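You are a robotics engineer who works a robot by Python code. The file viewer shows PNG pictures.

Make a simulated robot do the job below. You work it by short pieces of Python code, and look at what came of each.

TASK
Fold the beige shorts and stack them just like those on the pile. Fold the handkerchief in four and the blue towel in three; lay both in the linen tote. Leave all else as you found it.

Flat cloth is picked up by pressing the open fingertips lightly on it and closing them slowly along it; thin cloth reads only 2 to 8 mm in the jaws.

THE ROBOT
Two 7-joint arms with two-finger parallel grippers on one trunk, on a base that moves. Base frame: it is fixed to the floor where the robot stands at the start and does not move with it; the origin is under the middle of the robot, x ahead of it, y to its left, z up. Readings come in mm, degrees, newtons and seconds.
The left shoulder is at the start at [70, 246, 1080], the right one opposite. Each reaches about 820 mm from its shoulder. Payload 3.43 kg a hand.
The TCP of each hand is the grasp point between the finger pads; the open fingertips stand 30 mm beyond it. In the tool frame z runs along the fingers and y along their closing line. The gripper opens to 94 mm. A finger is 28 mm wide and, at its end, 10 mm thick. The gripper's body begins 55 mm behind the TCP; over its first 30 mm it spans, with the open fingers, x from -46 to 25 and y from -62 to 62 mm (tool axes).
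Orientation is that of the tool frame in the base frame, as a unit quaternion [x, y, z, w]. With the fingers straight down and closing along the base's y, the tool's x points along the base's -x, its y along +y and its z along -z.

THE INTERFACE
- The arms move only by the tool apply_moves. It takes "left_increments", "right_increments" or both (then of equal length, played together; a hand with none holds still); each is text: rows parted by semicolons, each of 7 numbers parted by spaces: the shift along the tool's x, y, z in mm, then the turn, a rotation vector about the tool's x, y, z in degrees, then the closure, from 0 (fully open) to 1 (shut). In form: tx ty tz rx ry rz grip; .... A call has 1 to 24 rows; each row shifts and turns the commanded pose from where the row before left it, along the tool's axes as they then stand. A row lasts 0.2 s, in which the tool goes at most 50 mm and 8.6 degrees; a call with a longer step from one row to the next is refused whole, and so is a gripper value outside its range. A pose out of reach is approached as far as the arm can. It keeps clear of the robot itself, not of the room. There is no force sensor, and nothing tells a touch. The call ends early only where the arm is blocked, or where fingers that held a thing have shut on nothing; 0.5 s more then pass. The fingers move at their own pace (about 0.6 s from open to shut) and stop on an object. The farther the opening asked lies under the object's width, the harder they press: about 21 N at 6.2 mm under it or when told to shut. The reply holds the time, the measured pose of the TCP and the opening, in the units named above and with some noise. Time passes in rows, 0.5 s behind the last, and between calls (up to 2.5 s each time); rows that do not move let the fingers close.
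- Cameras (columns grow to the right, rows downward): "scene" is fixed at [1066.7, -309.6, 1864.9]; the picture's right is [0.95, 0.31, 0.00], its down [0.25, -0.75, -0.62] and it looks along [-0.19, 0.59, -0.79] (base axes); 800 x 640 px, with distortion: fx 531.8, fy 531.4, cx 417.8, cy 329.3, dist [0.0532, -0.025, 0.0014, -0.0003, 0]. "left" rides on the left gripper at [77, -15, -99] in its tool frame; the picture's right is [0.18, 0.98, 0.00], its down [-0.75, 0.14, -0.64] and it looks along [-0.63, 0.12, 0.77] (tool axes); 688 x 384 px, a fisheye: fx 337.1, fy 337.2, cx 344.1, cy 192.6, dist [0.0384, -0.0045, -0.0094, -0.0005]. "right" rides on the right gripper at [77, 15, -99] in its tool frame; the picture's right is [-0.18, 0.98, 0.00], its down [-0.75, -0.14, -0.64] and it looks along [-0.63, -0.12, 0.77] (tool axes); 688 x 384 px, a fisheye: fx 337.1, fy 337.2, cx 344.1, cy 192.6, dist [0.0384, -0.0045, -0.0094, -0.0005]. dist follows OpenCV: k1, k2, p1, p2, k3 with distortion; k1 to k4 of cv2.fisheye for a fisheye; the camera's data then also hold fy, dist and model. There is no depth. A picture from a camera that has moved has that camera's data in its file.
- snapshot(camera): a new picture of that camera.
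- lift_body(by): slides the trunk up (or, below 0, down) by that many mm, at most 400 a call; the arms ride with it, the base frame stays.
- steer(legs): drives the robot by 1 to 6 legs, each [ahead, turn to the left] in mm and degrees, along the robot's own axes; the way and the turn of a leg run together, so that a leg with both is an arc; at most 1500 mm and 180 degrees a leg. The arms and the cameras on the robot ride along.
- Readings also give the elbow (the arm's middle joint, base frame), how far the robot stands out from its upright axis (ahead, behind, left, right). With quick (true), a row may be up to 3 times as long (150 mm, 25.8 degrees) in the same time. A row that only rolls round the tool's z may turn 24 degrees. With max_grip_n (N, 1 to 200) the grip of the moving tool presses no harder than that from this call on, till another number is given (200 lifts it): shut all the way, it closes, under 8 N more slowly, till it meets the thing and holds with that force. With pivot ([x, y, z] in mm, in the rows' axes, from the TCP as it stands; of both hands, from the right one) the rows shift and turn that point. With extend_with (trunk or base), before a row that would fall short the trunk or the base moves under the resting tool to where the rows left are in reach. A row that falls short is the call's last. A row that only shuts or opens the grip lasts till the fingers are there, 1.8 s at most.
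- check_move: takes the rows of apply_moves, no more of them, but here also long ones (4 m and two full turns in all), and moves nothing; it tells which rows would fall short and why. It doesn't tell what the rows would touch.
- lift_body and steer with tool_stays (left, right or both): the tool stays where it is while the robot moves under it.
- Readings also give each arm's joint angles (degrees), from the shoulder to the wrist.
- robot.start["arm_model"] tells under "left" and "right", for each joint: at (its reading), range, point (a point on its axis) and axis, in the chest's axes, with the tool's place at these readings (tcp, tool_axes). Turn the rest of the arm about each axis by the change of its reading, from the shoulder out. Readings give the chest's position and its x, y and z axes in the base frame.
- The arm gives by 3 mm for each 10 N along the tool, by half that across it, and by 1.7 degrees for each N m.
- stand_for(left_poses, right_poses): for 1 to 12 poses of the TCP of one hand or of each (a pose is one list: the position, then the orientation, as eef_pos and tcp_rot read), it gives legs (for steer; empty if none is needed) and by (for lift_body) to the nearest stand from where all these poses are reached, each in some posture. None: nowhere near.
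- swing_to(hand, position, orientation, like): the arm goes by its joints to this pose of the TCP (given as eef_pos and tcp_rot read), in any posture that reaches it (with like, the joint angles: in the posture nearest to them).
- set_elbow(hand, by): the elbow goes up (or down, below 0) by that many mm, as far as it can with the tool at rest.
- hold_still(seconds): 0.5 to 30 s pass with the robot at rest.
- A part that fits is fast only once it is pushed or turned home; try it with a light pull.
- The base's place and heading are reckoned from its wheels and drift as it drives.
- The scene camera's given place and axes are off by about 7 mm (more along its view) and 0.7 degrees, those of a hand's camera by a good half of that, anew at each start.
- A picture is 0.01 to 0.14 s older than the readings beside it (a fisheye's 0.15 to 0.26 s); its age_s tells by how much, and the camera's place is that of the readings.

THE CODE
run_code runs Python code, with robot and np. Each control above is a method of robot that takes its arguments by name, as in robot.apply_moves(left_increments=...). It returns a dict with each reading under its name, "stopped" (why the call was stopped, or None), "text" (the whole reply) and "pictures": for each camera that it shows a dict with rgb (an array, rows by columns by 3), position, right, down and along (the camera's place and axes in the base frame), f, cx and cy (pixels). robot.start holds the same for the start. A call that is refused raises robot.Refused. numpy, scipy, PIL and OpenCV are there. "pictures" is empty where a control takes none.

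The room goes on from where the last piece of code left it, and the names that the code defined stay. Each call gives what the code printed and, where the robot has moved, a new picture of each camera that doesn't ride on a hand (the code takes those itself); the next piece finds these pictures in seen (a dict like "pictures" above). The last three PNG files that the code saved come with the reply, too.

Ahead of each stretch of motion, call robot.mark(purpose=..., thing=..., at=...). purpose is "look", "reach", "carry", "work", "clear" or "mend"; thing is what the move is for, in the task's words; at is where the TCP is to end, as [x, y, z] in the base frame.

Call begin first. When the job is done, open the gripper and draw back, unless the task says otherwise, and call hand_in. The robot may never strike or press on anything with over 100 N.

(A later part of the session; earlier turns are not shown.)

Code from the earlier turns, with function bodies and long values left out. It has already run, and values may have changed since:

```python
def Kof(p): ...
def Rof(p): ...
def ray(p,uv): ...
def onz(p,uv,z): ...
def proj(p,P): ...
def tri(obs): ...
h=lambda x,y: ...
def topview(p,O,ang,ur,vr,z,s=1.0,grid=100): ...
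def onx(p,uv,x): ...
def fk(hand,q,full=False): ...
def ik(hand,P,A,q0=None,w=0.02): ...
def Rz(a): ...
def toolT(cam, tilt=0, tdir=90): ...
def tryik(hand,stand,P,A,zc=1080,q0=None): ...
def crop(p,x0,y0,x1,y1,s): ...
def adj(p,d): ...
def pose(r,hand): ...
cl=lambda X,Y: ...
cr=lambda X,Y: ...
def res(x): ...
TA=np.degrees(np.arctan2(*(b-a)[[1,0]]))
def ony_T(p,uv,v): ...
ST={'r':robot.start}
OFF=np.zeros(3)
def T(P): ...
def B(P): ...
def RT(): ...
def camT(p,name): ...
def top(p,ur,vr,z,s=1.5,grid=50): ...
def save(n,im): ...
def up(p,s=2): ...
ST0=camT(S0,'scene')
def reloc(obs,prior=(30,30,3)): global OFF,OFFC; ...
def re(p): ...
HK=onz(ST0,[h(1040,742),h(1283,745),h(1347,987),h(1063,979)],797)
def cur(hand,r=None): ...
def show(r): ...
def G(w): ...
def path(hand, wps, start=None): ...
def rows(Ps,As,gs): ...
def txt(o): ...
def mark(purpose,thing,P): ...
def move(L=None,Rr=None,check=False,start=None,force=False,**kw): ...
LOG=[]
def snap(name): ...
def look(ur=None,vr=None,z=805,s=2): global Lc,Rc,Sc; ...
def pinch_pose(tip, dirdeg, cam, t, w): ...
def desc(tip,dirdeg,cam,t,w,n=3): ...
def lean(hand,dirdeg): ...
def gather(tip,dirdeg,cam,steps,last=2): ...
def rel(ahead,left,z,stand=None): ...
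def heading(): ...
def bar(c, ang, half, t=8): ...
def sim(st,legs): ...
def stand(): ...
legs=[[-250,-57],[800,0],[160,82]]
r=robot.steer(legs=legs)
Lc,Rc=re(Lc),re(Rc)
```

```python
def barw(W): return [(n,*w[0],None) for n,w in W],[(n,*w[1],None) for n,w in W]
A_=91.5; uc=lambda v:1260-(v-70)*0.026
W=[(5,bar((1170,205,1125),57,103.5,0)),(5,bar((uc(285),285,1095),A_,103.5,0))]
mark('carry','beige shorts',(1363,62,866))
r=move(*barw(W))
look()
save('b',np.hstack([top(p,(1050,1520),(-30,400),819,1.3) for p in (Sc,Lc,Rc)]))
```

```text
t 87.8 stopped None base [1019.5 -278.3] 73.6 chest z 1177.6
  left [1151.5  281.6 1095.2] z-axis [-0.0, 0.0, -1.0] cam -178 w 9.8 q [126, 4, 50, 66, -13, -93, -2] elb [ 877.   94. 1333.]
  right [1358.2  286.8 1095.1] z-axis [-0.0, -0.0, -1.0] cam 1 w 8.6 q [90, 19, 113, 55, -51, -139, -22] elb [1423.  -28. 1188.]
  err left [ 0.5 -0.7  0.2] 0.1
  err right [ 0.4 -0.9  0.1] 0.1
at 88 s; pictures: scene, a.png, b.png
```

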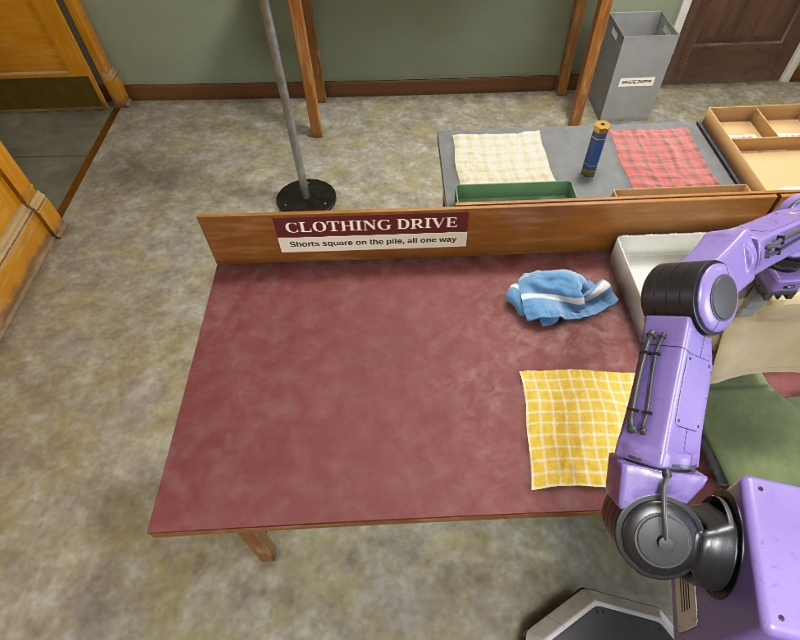

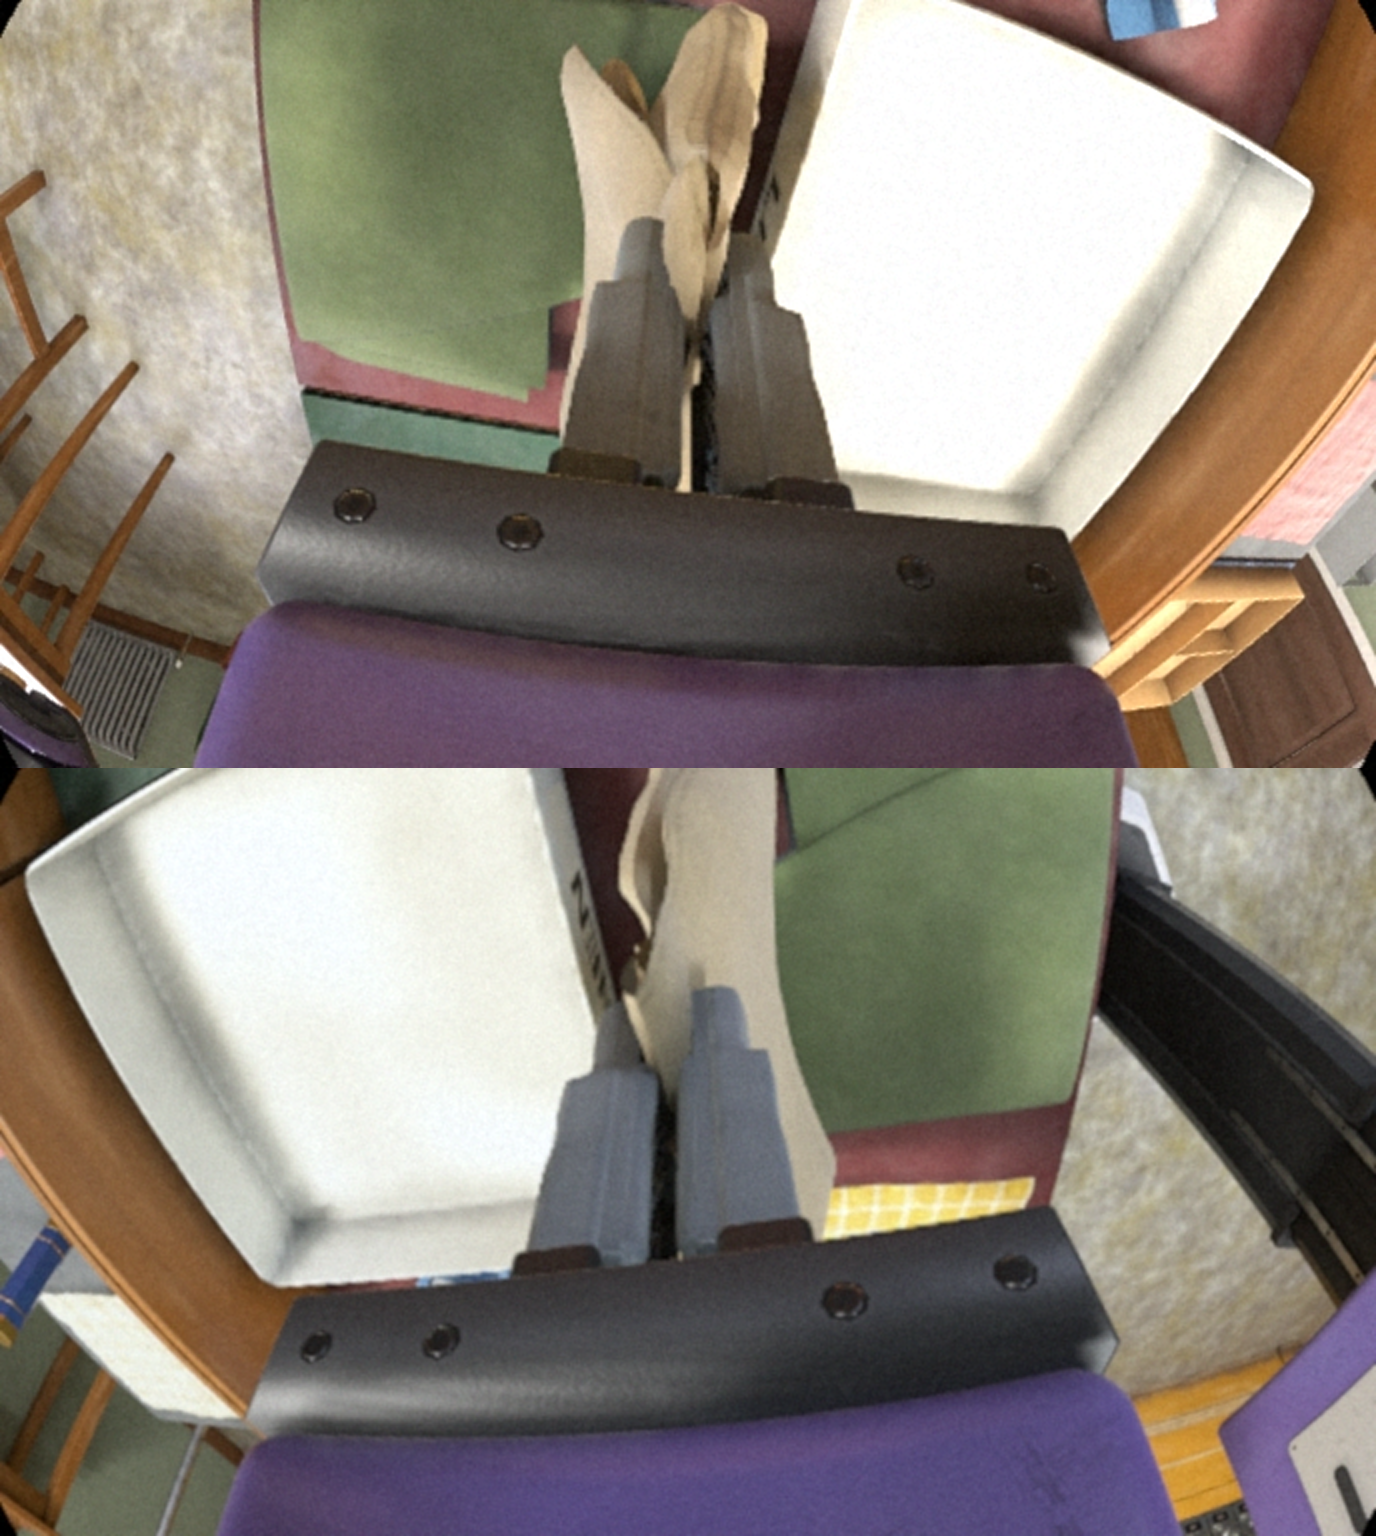

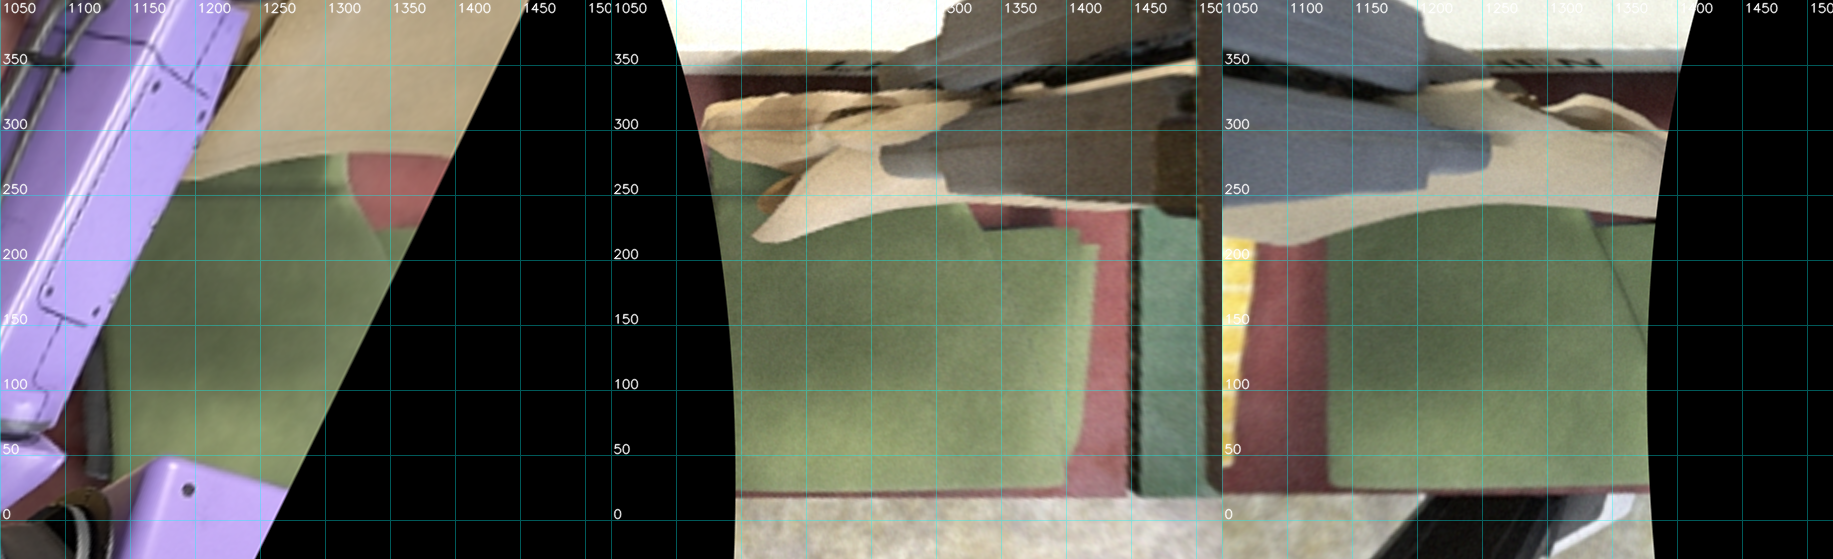

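```python
W=[(5,bar((uc(255),255,1052),A_,103.5,25))]
r=move(*barw(W))
look()
save('b',np.hstack([top(p,(1050,1520),(-30,400),819,1.3) for p in (Sc,Lc,Rc)]))
```

```text
t 93.2 stopped None base [1019.5 -278.3] 73.6 chest z 1177.9
  left [1150.9  252.4 1051.5] z-axis [-0.01, 0.42, -0.91] cam -178 w 9.6 q [139, 0, 42, 94, -44, -61, 14] elb [ 883.   50. 1383.]
  right [1357.8  257.9 1052.3] z-axis [-0.01, 0.42, -0.91] cam 2 w 8.4 q [71, 40, 123, 95, -82, -108, -27] elb [1503. -105. 1114.]
  err left [-0.8  0.1 -0.5] 0.2
  err right [-0.9  0.2  0.3] 0.1
at 93 s; pictures: scene, a.png, b.png
```

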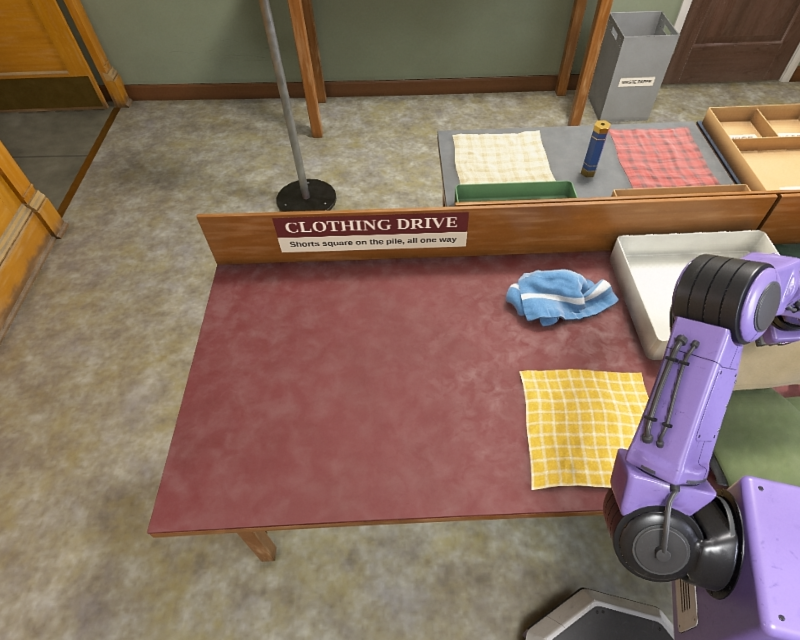

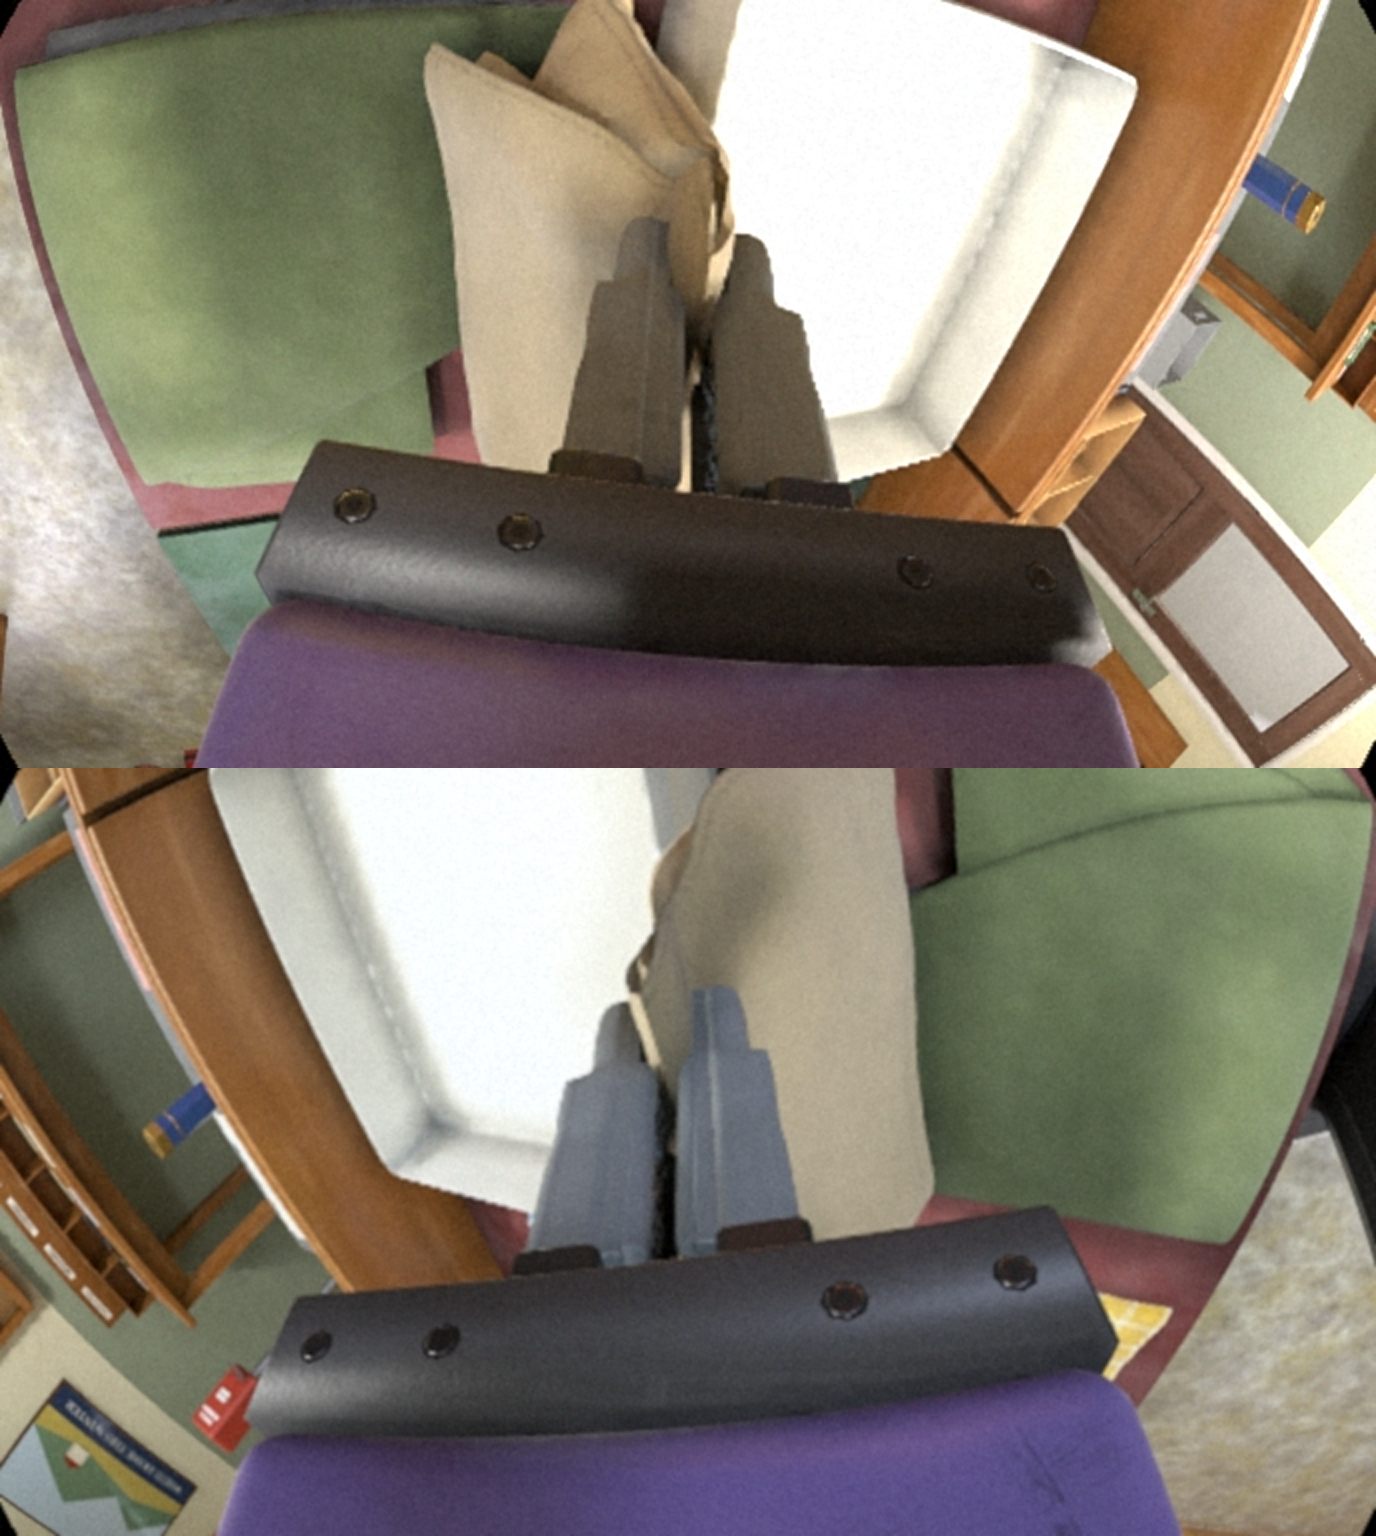

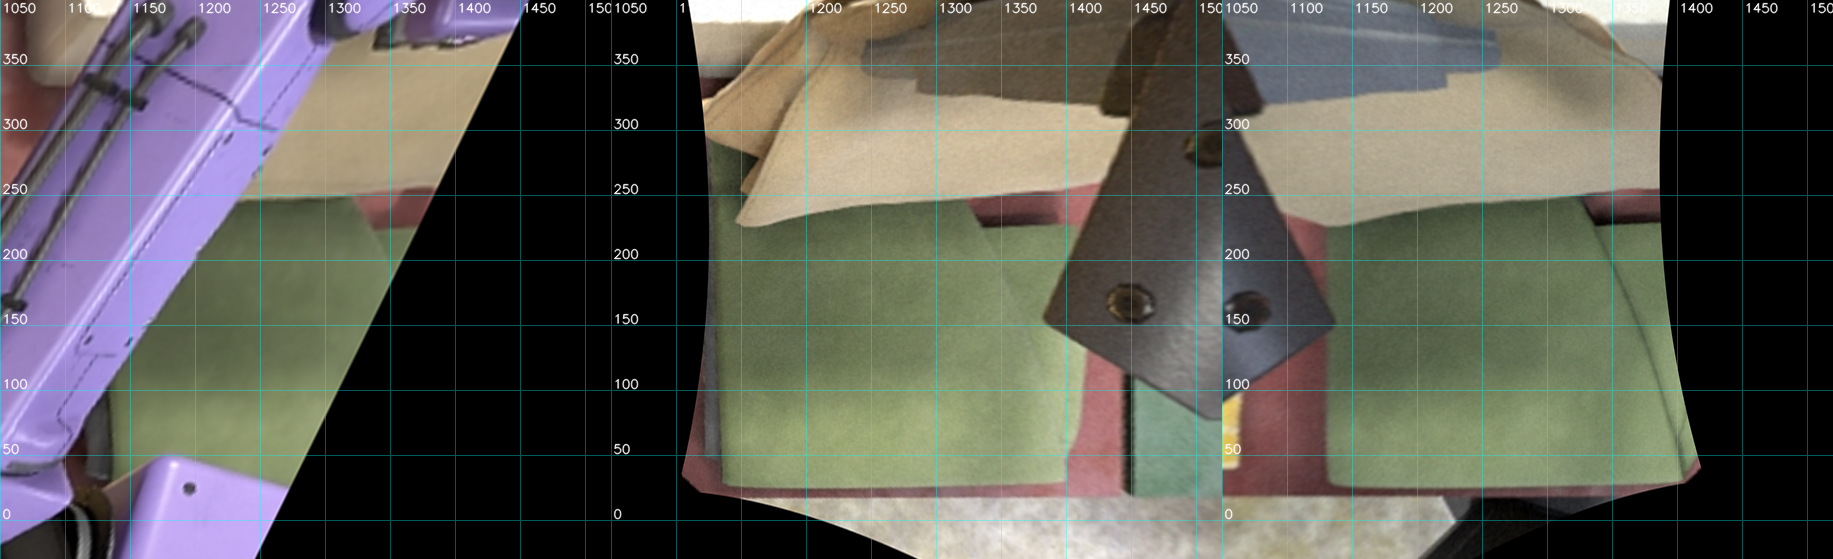

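```python
print(tri([(Lc,h(433,44)),(Rc,h(933,422))]))
Lp,Rp=LOG[-6],LOG[-5]
print(tri([(Lp,h(574,44)),(Rp,h(837,392))]))
L9,S9=LOG[-9],LOG[-7]
X,e=tri([(re(L9),h(611,43)),(S9,(620+72/5-.5,250+592/5-.5))]); print(X,e)
p,A=cur('left'); print('tip',p+30*A[:,2])
```

```text
(array([1143.3,  226.9,  830.7]), [1.4, 1.4])
(array([1146.9,  221.6,  868. ]), [3.1, 3.1])
[988.8 257.5 906.8] [0.2, 0.2]
tip [1150.5  265.  1024.3]
at 93 s; pictures: none, as the robot has not moved
```

```python
def tipbar(v,z,t): return bar((uc(v),v-30*np.sin(np.radians(t)),z+30*np.cos(np.radians(t))),A_,103.5,t)
W=[(2,tipbar(232,1008,25)),(2,tipbar(170,976,25)),(3,tipbar(105,918,25)),(2,tipbar(64,866,25)),(2,tipbar(50,841,25))]
r=move(*barw(W))
look()
save('b',np.hstack([top(p,(1050,1520),(-30,400),835,1.3) for p in (Sc,Lc,Rc)]))
```

```text
t 96.3 stopped None base [1019.5 -278.3] 73.6 chest z 1177.3
  left [1157.6   35.5  868.2] z-axis [-0.01, 0.43, -0.9] cam -179 w 9.8 q [122, -18, 51, 114, -77, -64, 73] elb [ 978.   55. 1305.]
  right [1363.4   40.6  868.2] z-axis [-0.01, 0.43, -0.9] cam 2 w 8.6 q [40, 79, 112, 137, -116, -70, -23] elb [1563. -300. 1122.]
  err left [0.6 0.9 0. ] 0.2
  err right [-0.6  0.5  0. ] 0.3
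at 96 s; pictures: scene, a.png, b.png
```

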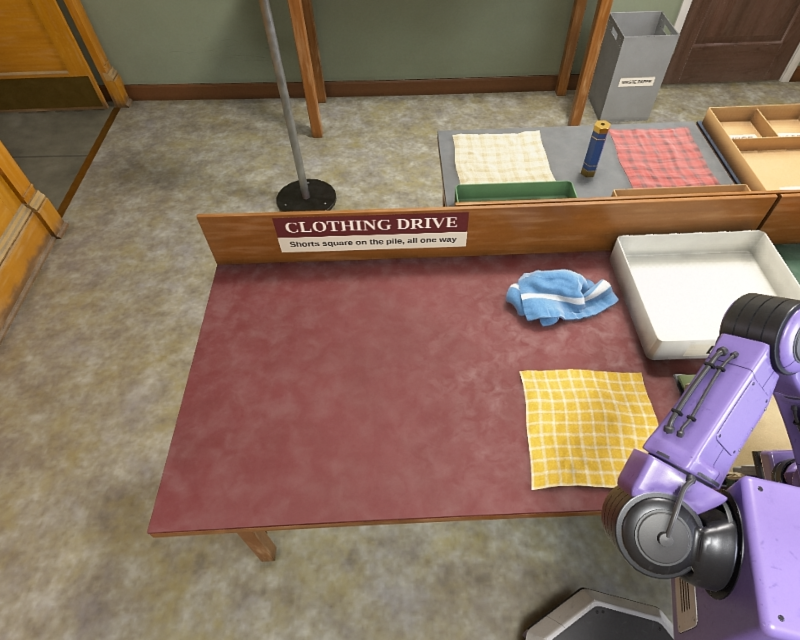

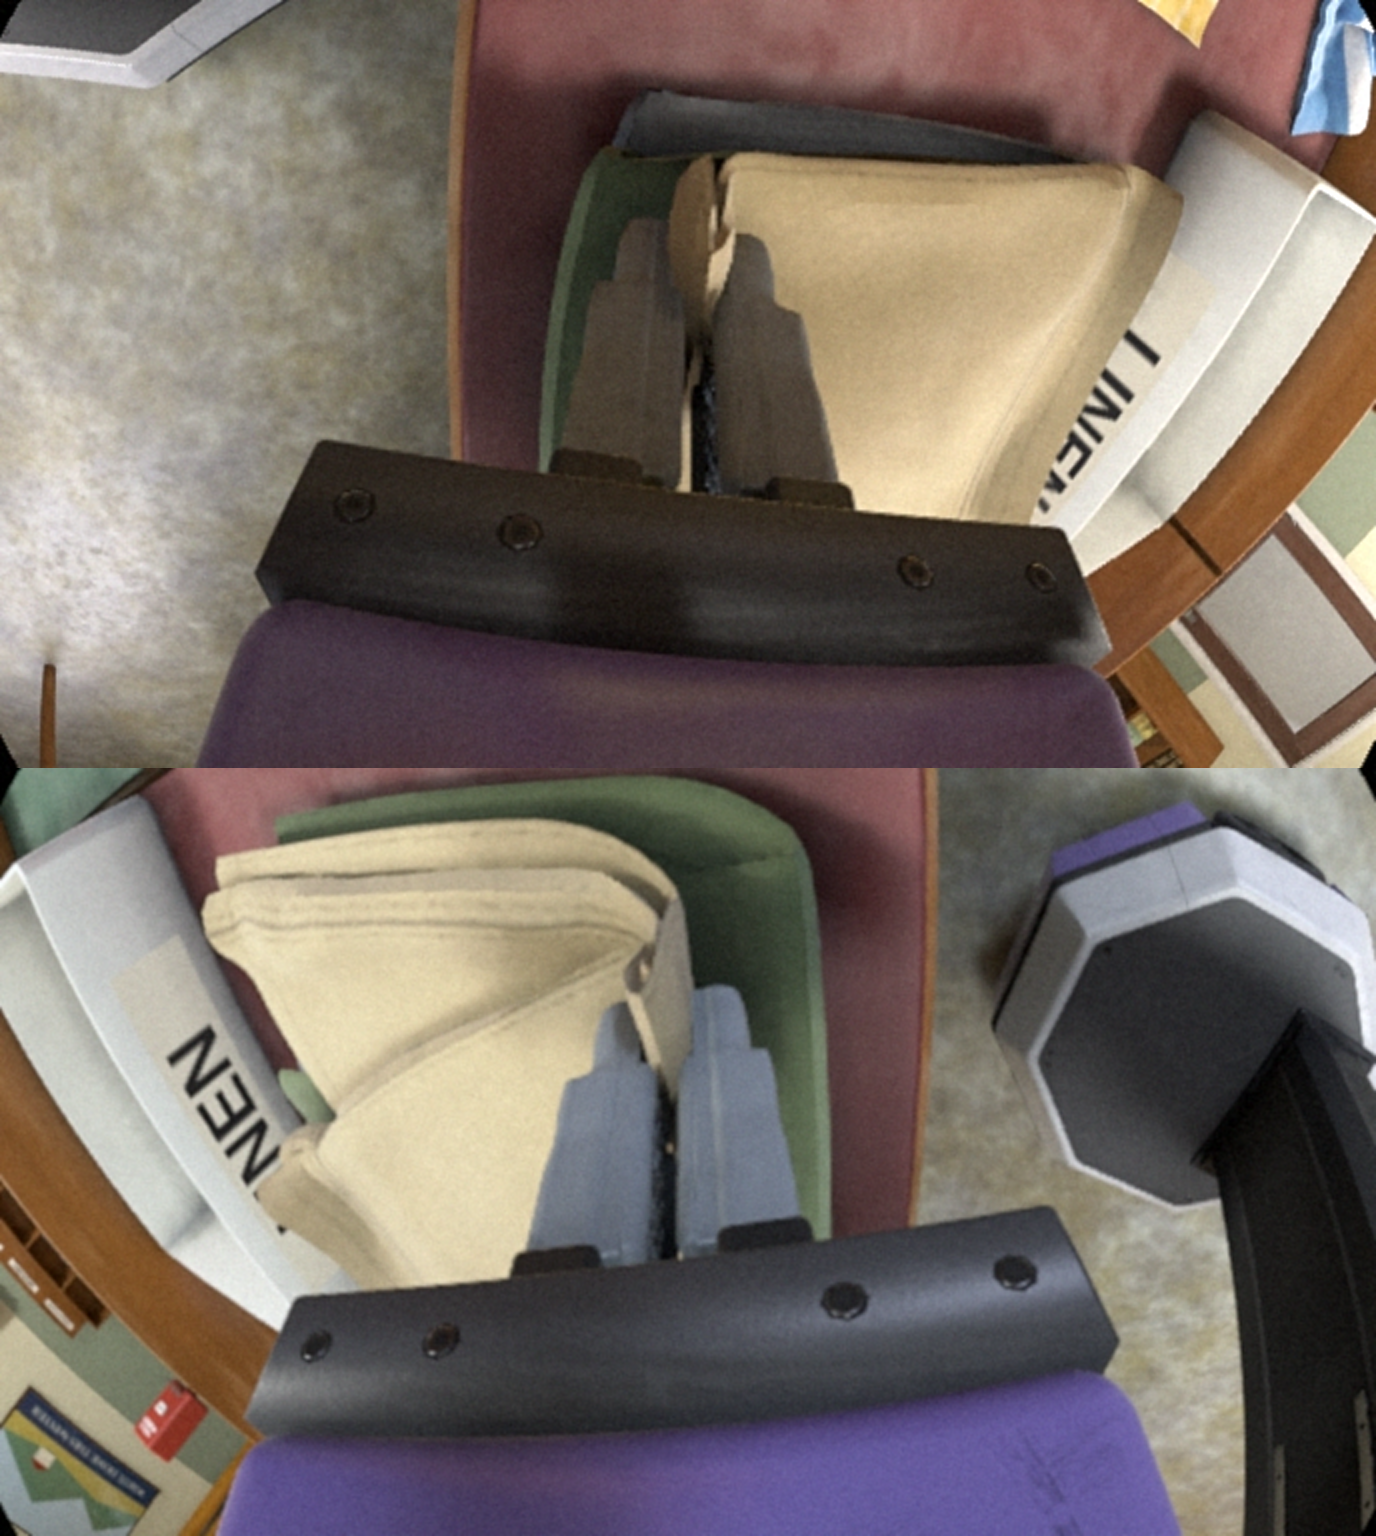

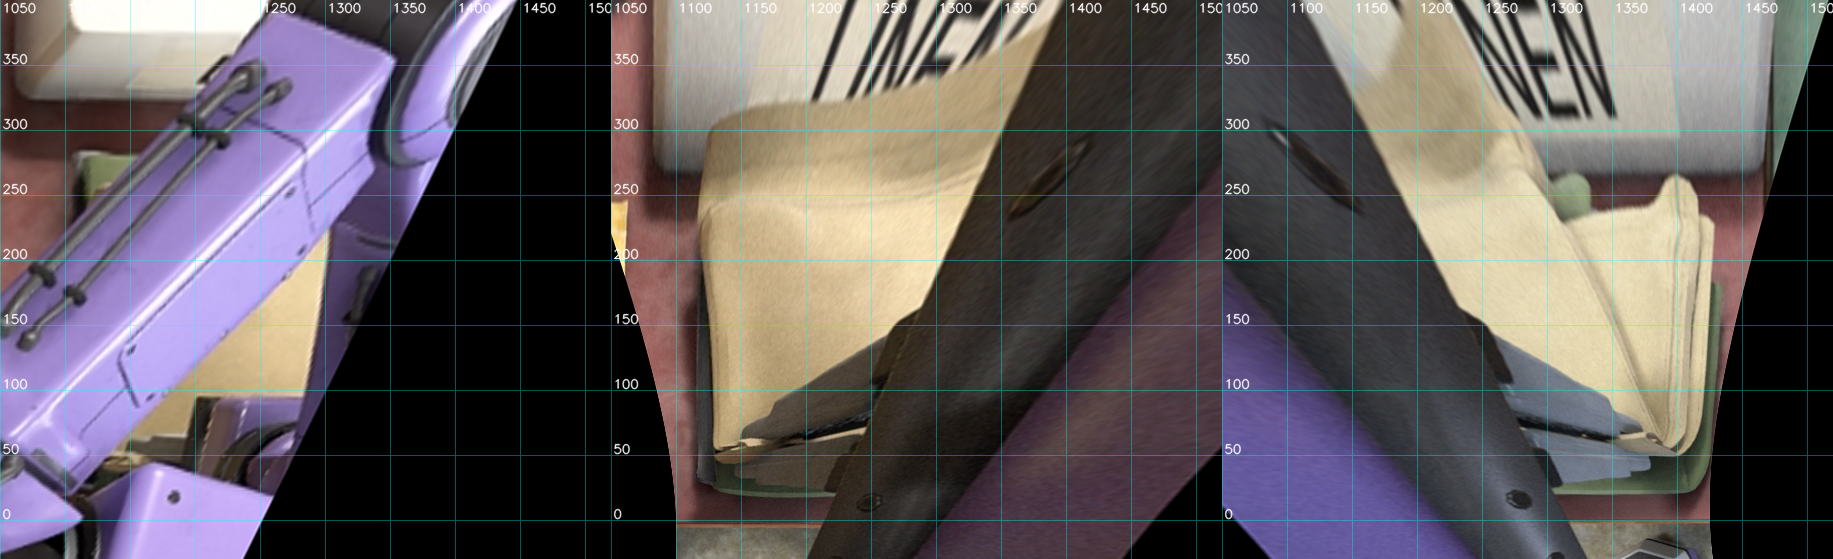

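```python
mark('clear','beige shorts',(1363,60,1000))
def relbar(v,z,t,w):
    o=[]
    for sgn,cam in((1,A_+90),(-1,A_-90)):
        tip=np.array([uc(v),v,z])+sgn*(Rz(A_)@[0,103.5,0]); p,A=pinch_pose(tip,A_,cam,t,w); o.append((p,A,w))
    return o
W=[(4,relbar(58,846,10,56)),(2,relbar(62,880,8,60)),(4,relbar(130,980,5,60))]
r=move([(n,*w[0]) for n,w in W],[(n,*w[1]) for n,w in W])
look()
save('b',np.hstack([top(p,(1050,1520),(-30,400),835,1.3) for p in (Sc,Lc,Rc)]))
```

```text
t 99.1 stopped None base [1019.5 -278.3] 73.6 chest z 1177.2
  left [1155.5   93.7 1007. ] z-axis [0.0, 0.09, -1.0] cam -179 w 60.0 q [123, 11, 64, 109, -45, -78, 36] elb [ 846.  106. 1325.]
  right [1363.5   99.5 1007.2] z-axis [-0.0, 0.09, -1.0] cam 1 w 59.8 q [69, 59, 117, 118, -57, -122, -10] elb [1550. -188. 1128.]
  err left [-0.3 -1.1 -0.3] 0.3
  err right [ 0.8 -0.8 -0.1] 0.3
at 99 s; pictures: scene, a.png, b.png
```

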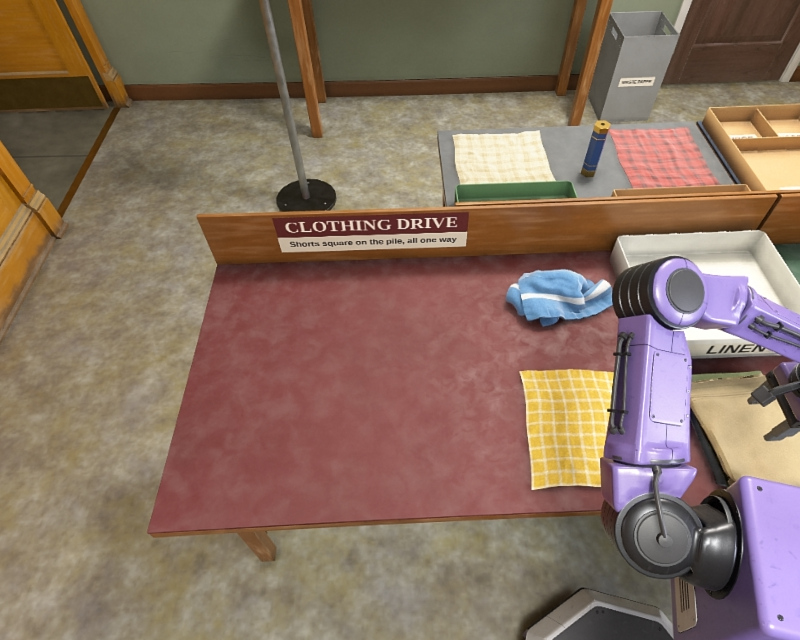

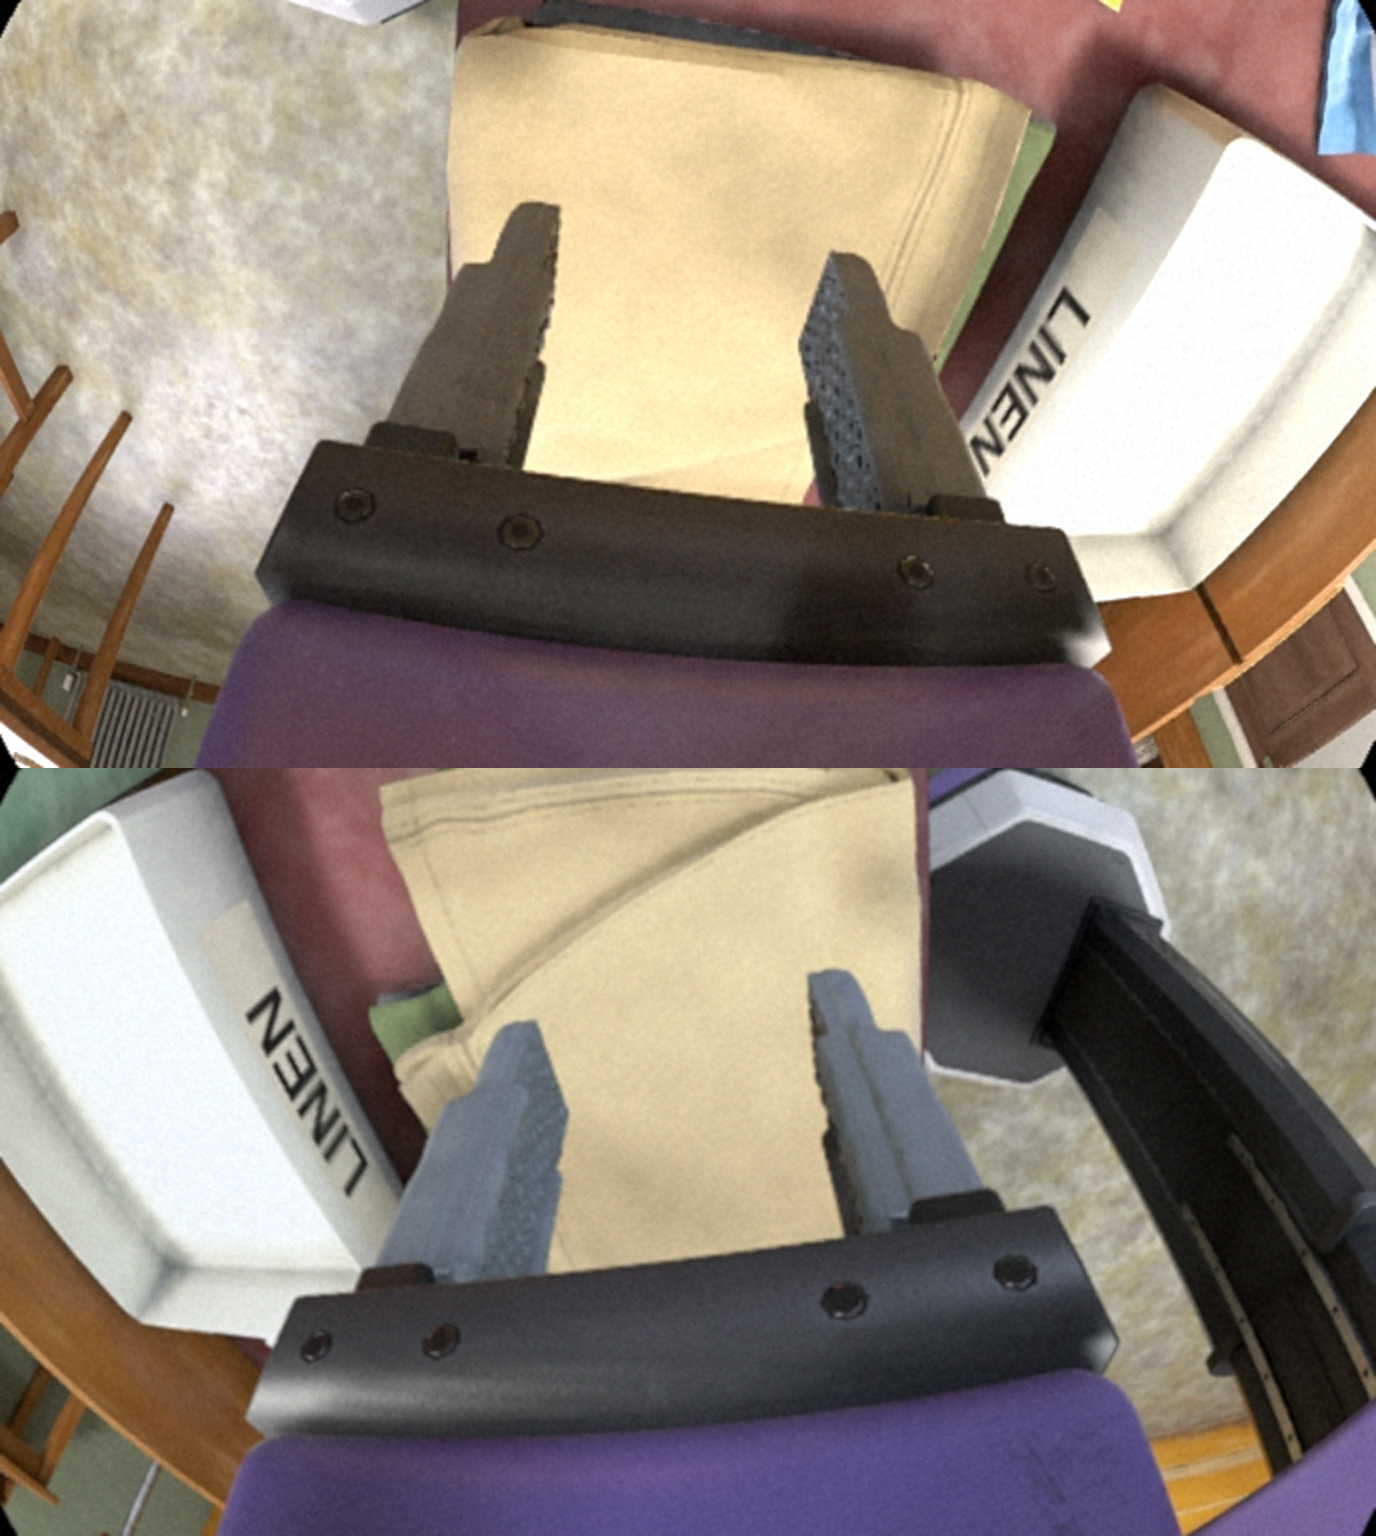

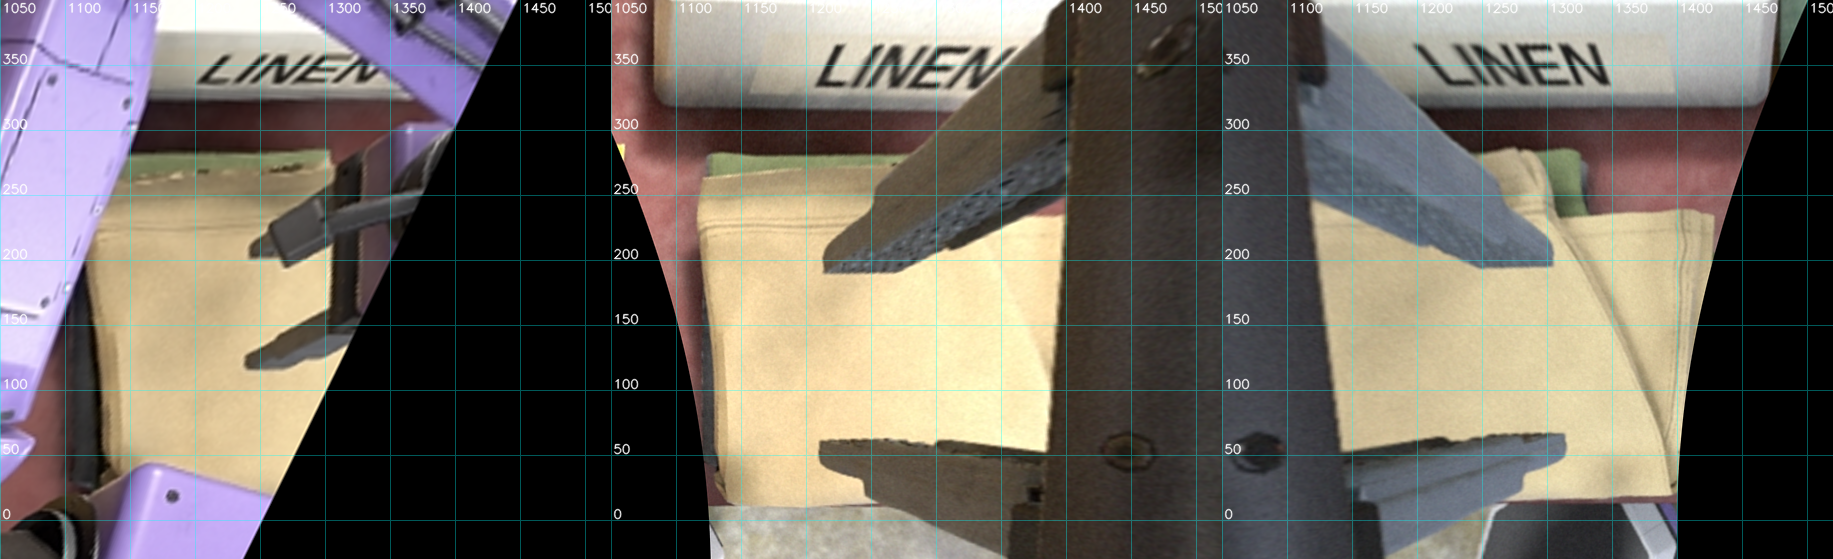

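```python
Lp,Rp=LOG[-6],LOG[-5]
print('waist left tip',tri([(Lp,h(1182,205)),(Lc,h(1031,111))]))
print('band seam left',tri([(Lp,h(1131,170)),(Lc,h(968,82))]))
print('waist right tip',tri([(Rp,h(258,412)),(Rc,h(397,310))]))
print('band seam right',tri([(Rp,h(312,385)),(Rc,h(466,270))]))
print('hem corner',tri([(Rp,h(203,138)),(Rc,h(382,55))]))
save('b',np.hstack([crop(Lc,400,0,600,200,4),crop(Rc,140,60,340,260,4)]))
save('c',crop(Sc,660,340,800,490,7))
```

```text
waist left tip (array([1119.4,  249.5,  855. ]), [1.7, 1.7])
band seam left (array([1116.8,  223.5,  840.2]), [0.0, 0.0])
waist right tip (array([1301.6,  256.1,  871.7]), [1.7, 1.7])
band seam right (array([1310.3,  222.2,  856.4]), [0.5, 0.5])
hem corner (array([1414. ,  232.6,  845.3]), [0.5, 0.5])
at 99 s; pictures: b.png, c.png
```

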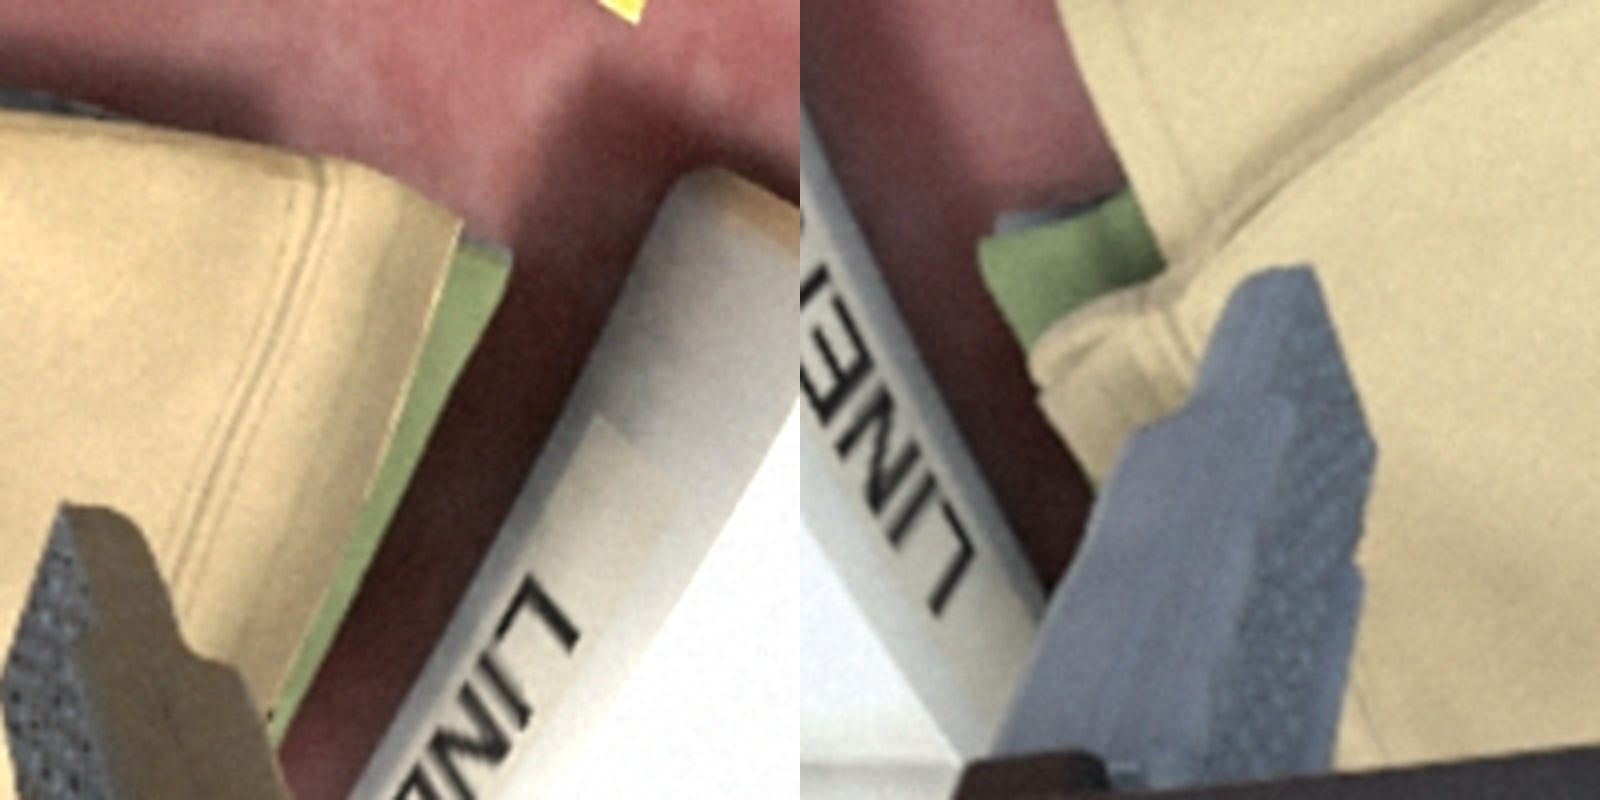

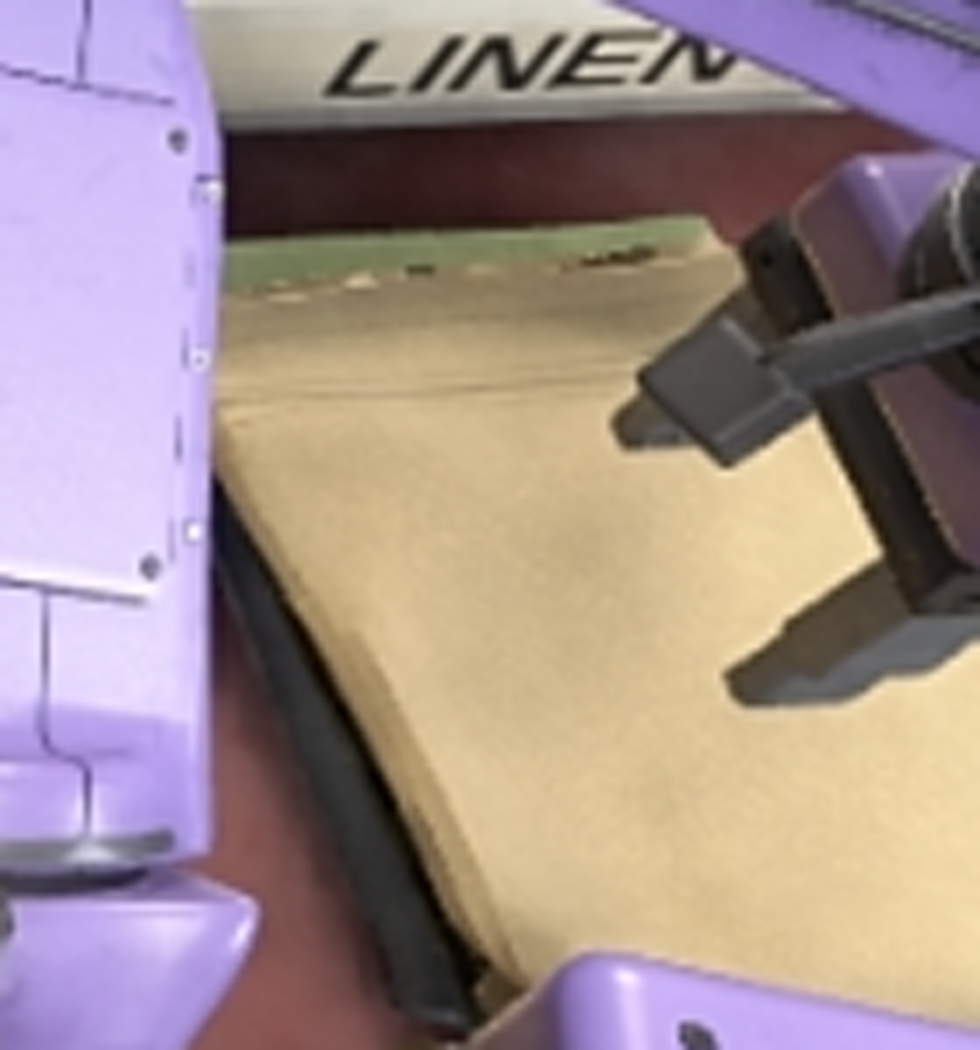

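```python
mark('work','beige shorts',(1280,245,865))
L=[(4,(1148,190,915),toolT(180),14),(3,(1148,200,866),None,14),(1,(1148,206,865),None,14),(4,(1148,243,865),None,14)]
Rr=[(4,(1282,190,915),toolT(0),14),(3,(1280,200,866),None,14),(1,(1280,206,865),None,14),(4,(1280,243,865),None,14)]
r=move(L,Rr)
look()
save('b',np.hstack([top(p,(1050,1520),(-30,400),835,1.3) for p in (Sc,Lc,Rc)]))
```

```text
Traceback (most recent call last):
  File "code50", line 5, in <module>
    r=move(L,Rr)
  File "code24", line 12, in move
    r=robot.apply_moves(**a,**kw)
Refused: row 1 steps farther than a row can; nothing moved
at 99 s; pictures: scene
```

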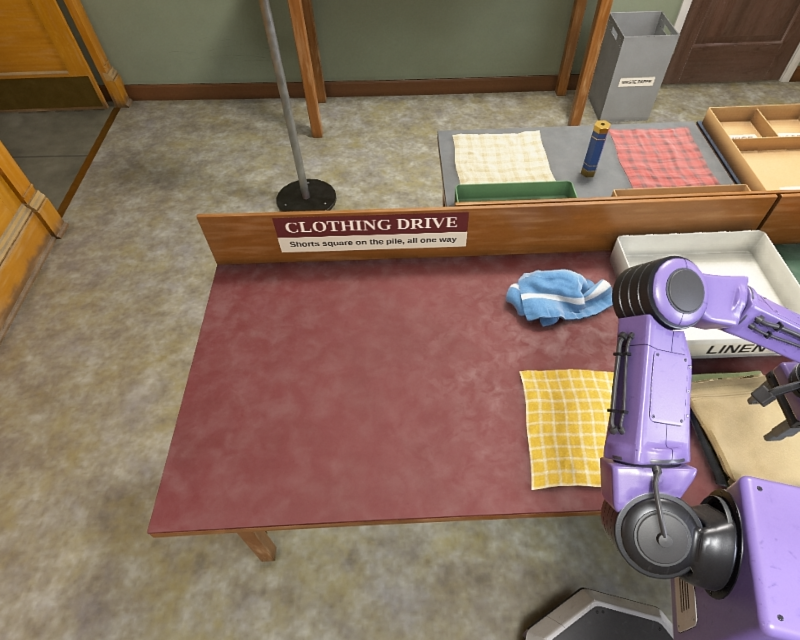

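```python
L[0]=(6,)+L[0][1:]; Rr[0]=(6,)+Rr[0][1:]
r=move(L,Rr)
look()
save('b',np.hstack([top(p,(1050,1520),(-30,400),835,1.3) for p in (Sc,Lc,Rc)]))
```

```text
t 103.2 stopped None base [1019.5 -278.3] 73.6 chest z 1177.5
  left [1146.8  243.6  864.9] z-axis [-0.0, 0.0, -1.0] cam -180 w 13.9 q [98, 10, 58, 76, -53, -74, 7] elb [ 863.  143. 1202.]
  right [1279.2  241.3  864.7] z-axis [-0.01, -0.0, -1.0] cam 0 w 13.7 q [63, 22, 110, 74, -80, -112, -23] elb [1428.  -59. 1059.]
  err left [-1.2  0.6 -0.1] 0.5
  err right [-0.8 -1.7 -0.3] 0.4
at 103 s; pictures: scene, a.png, b.png
```

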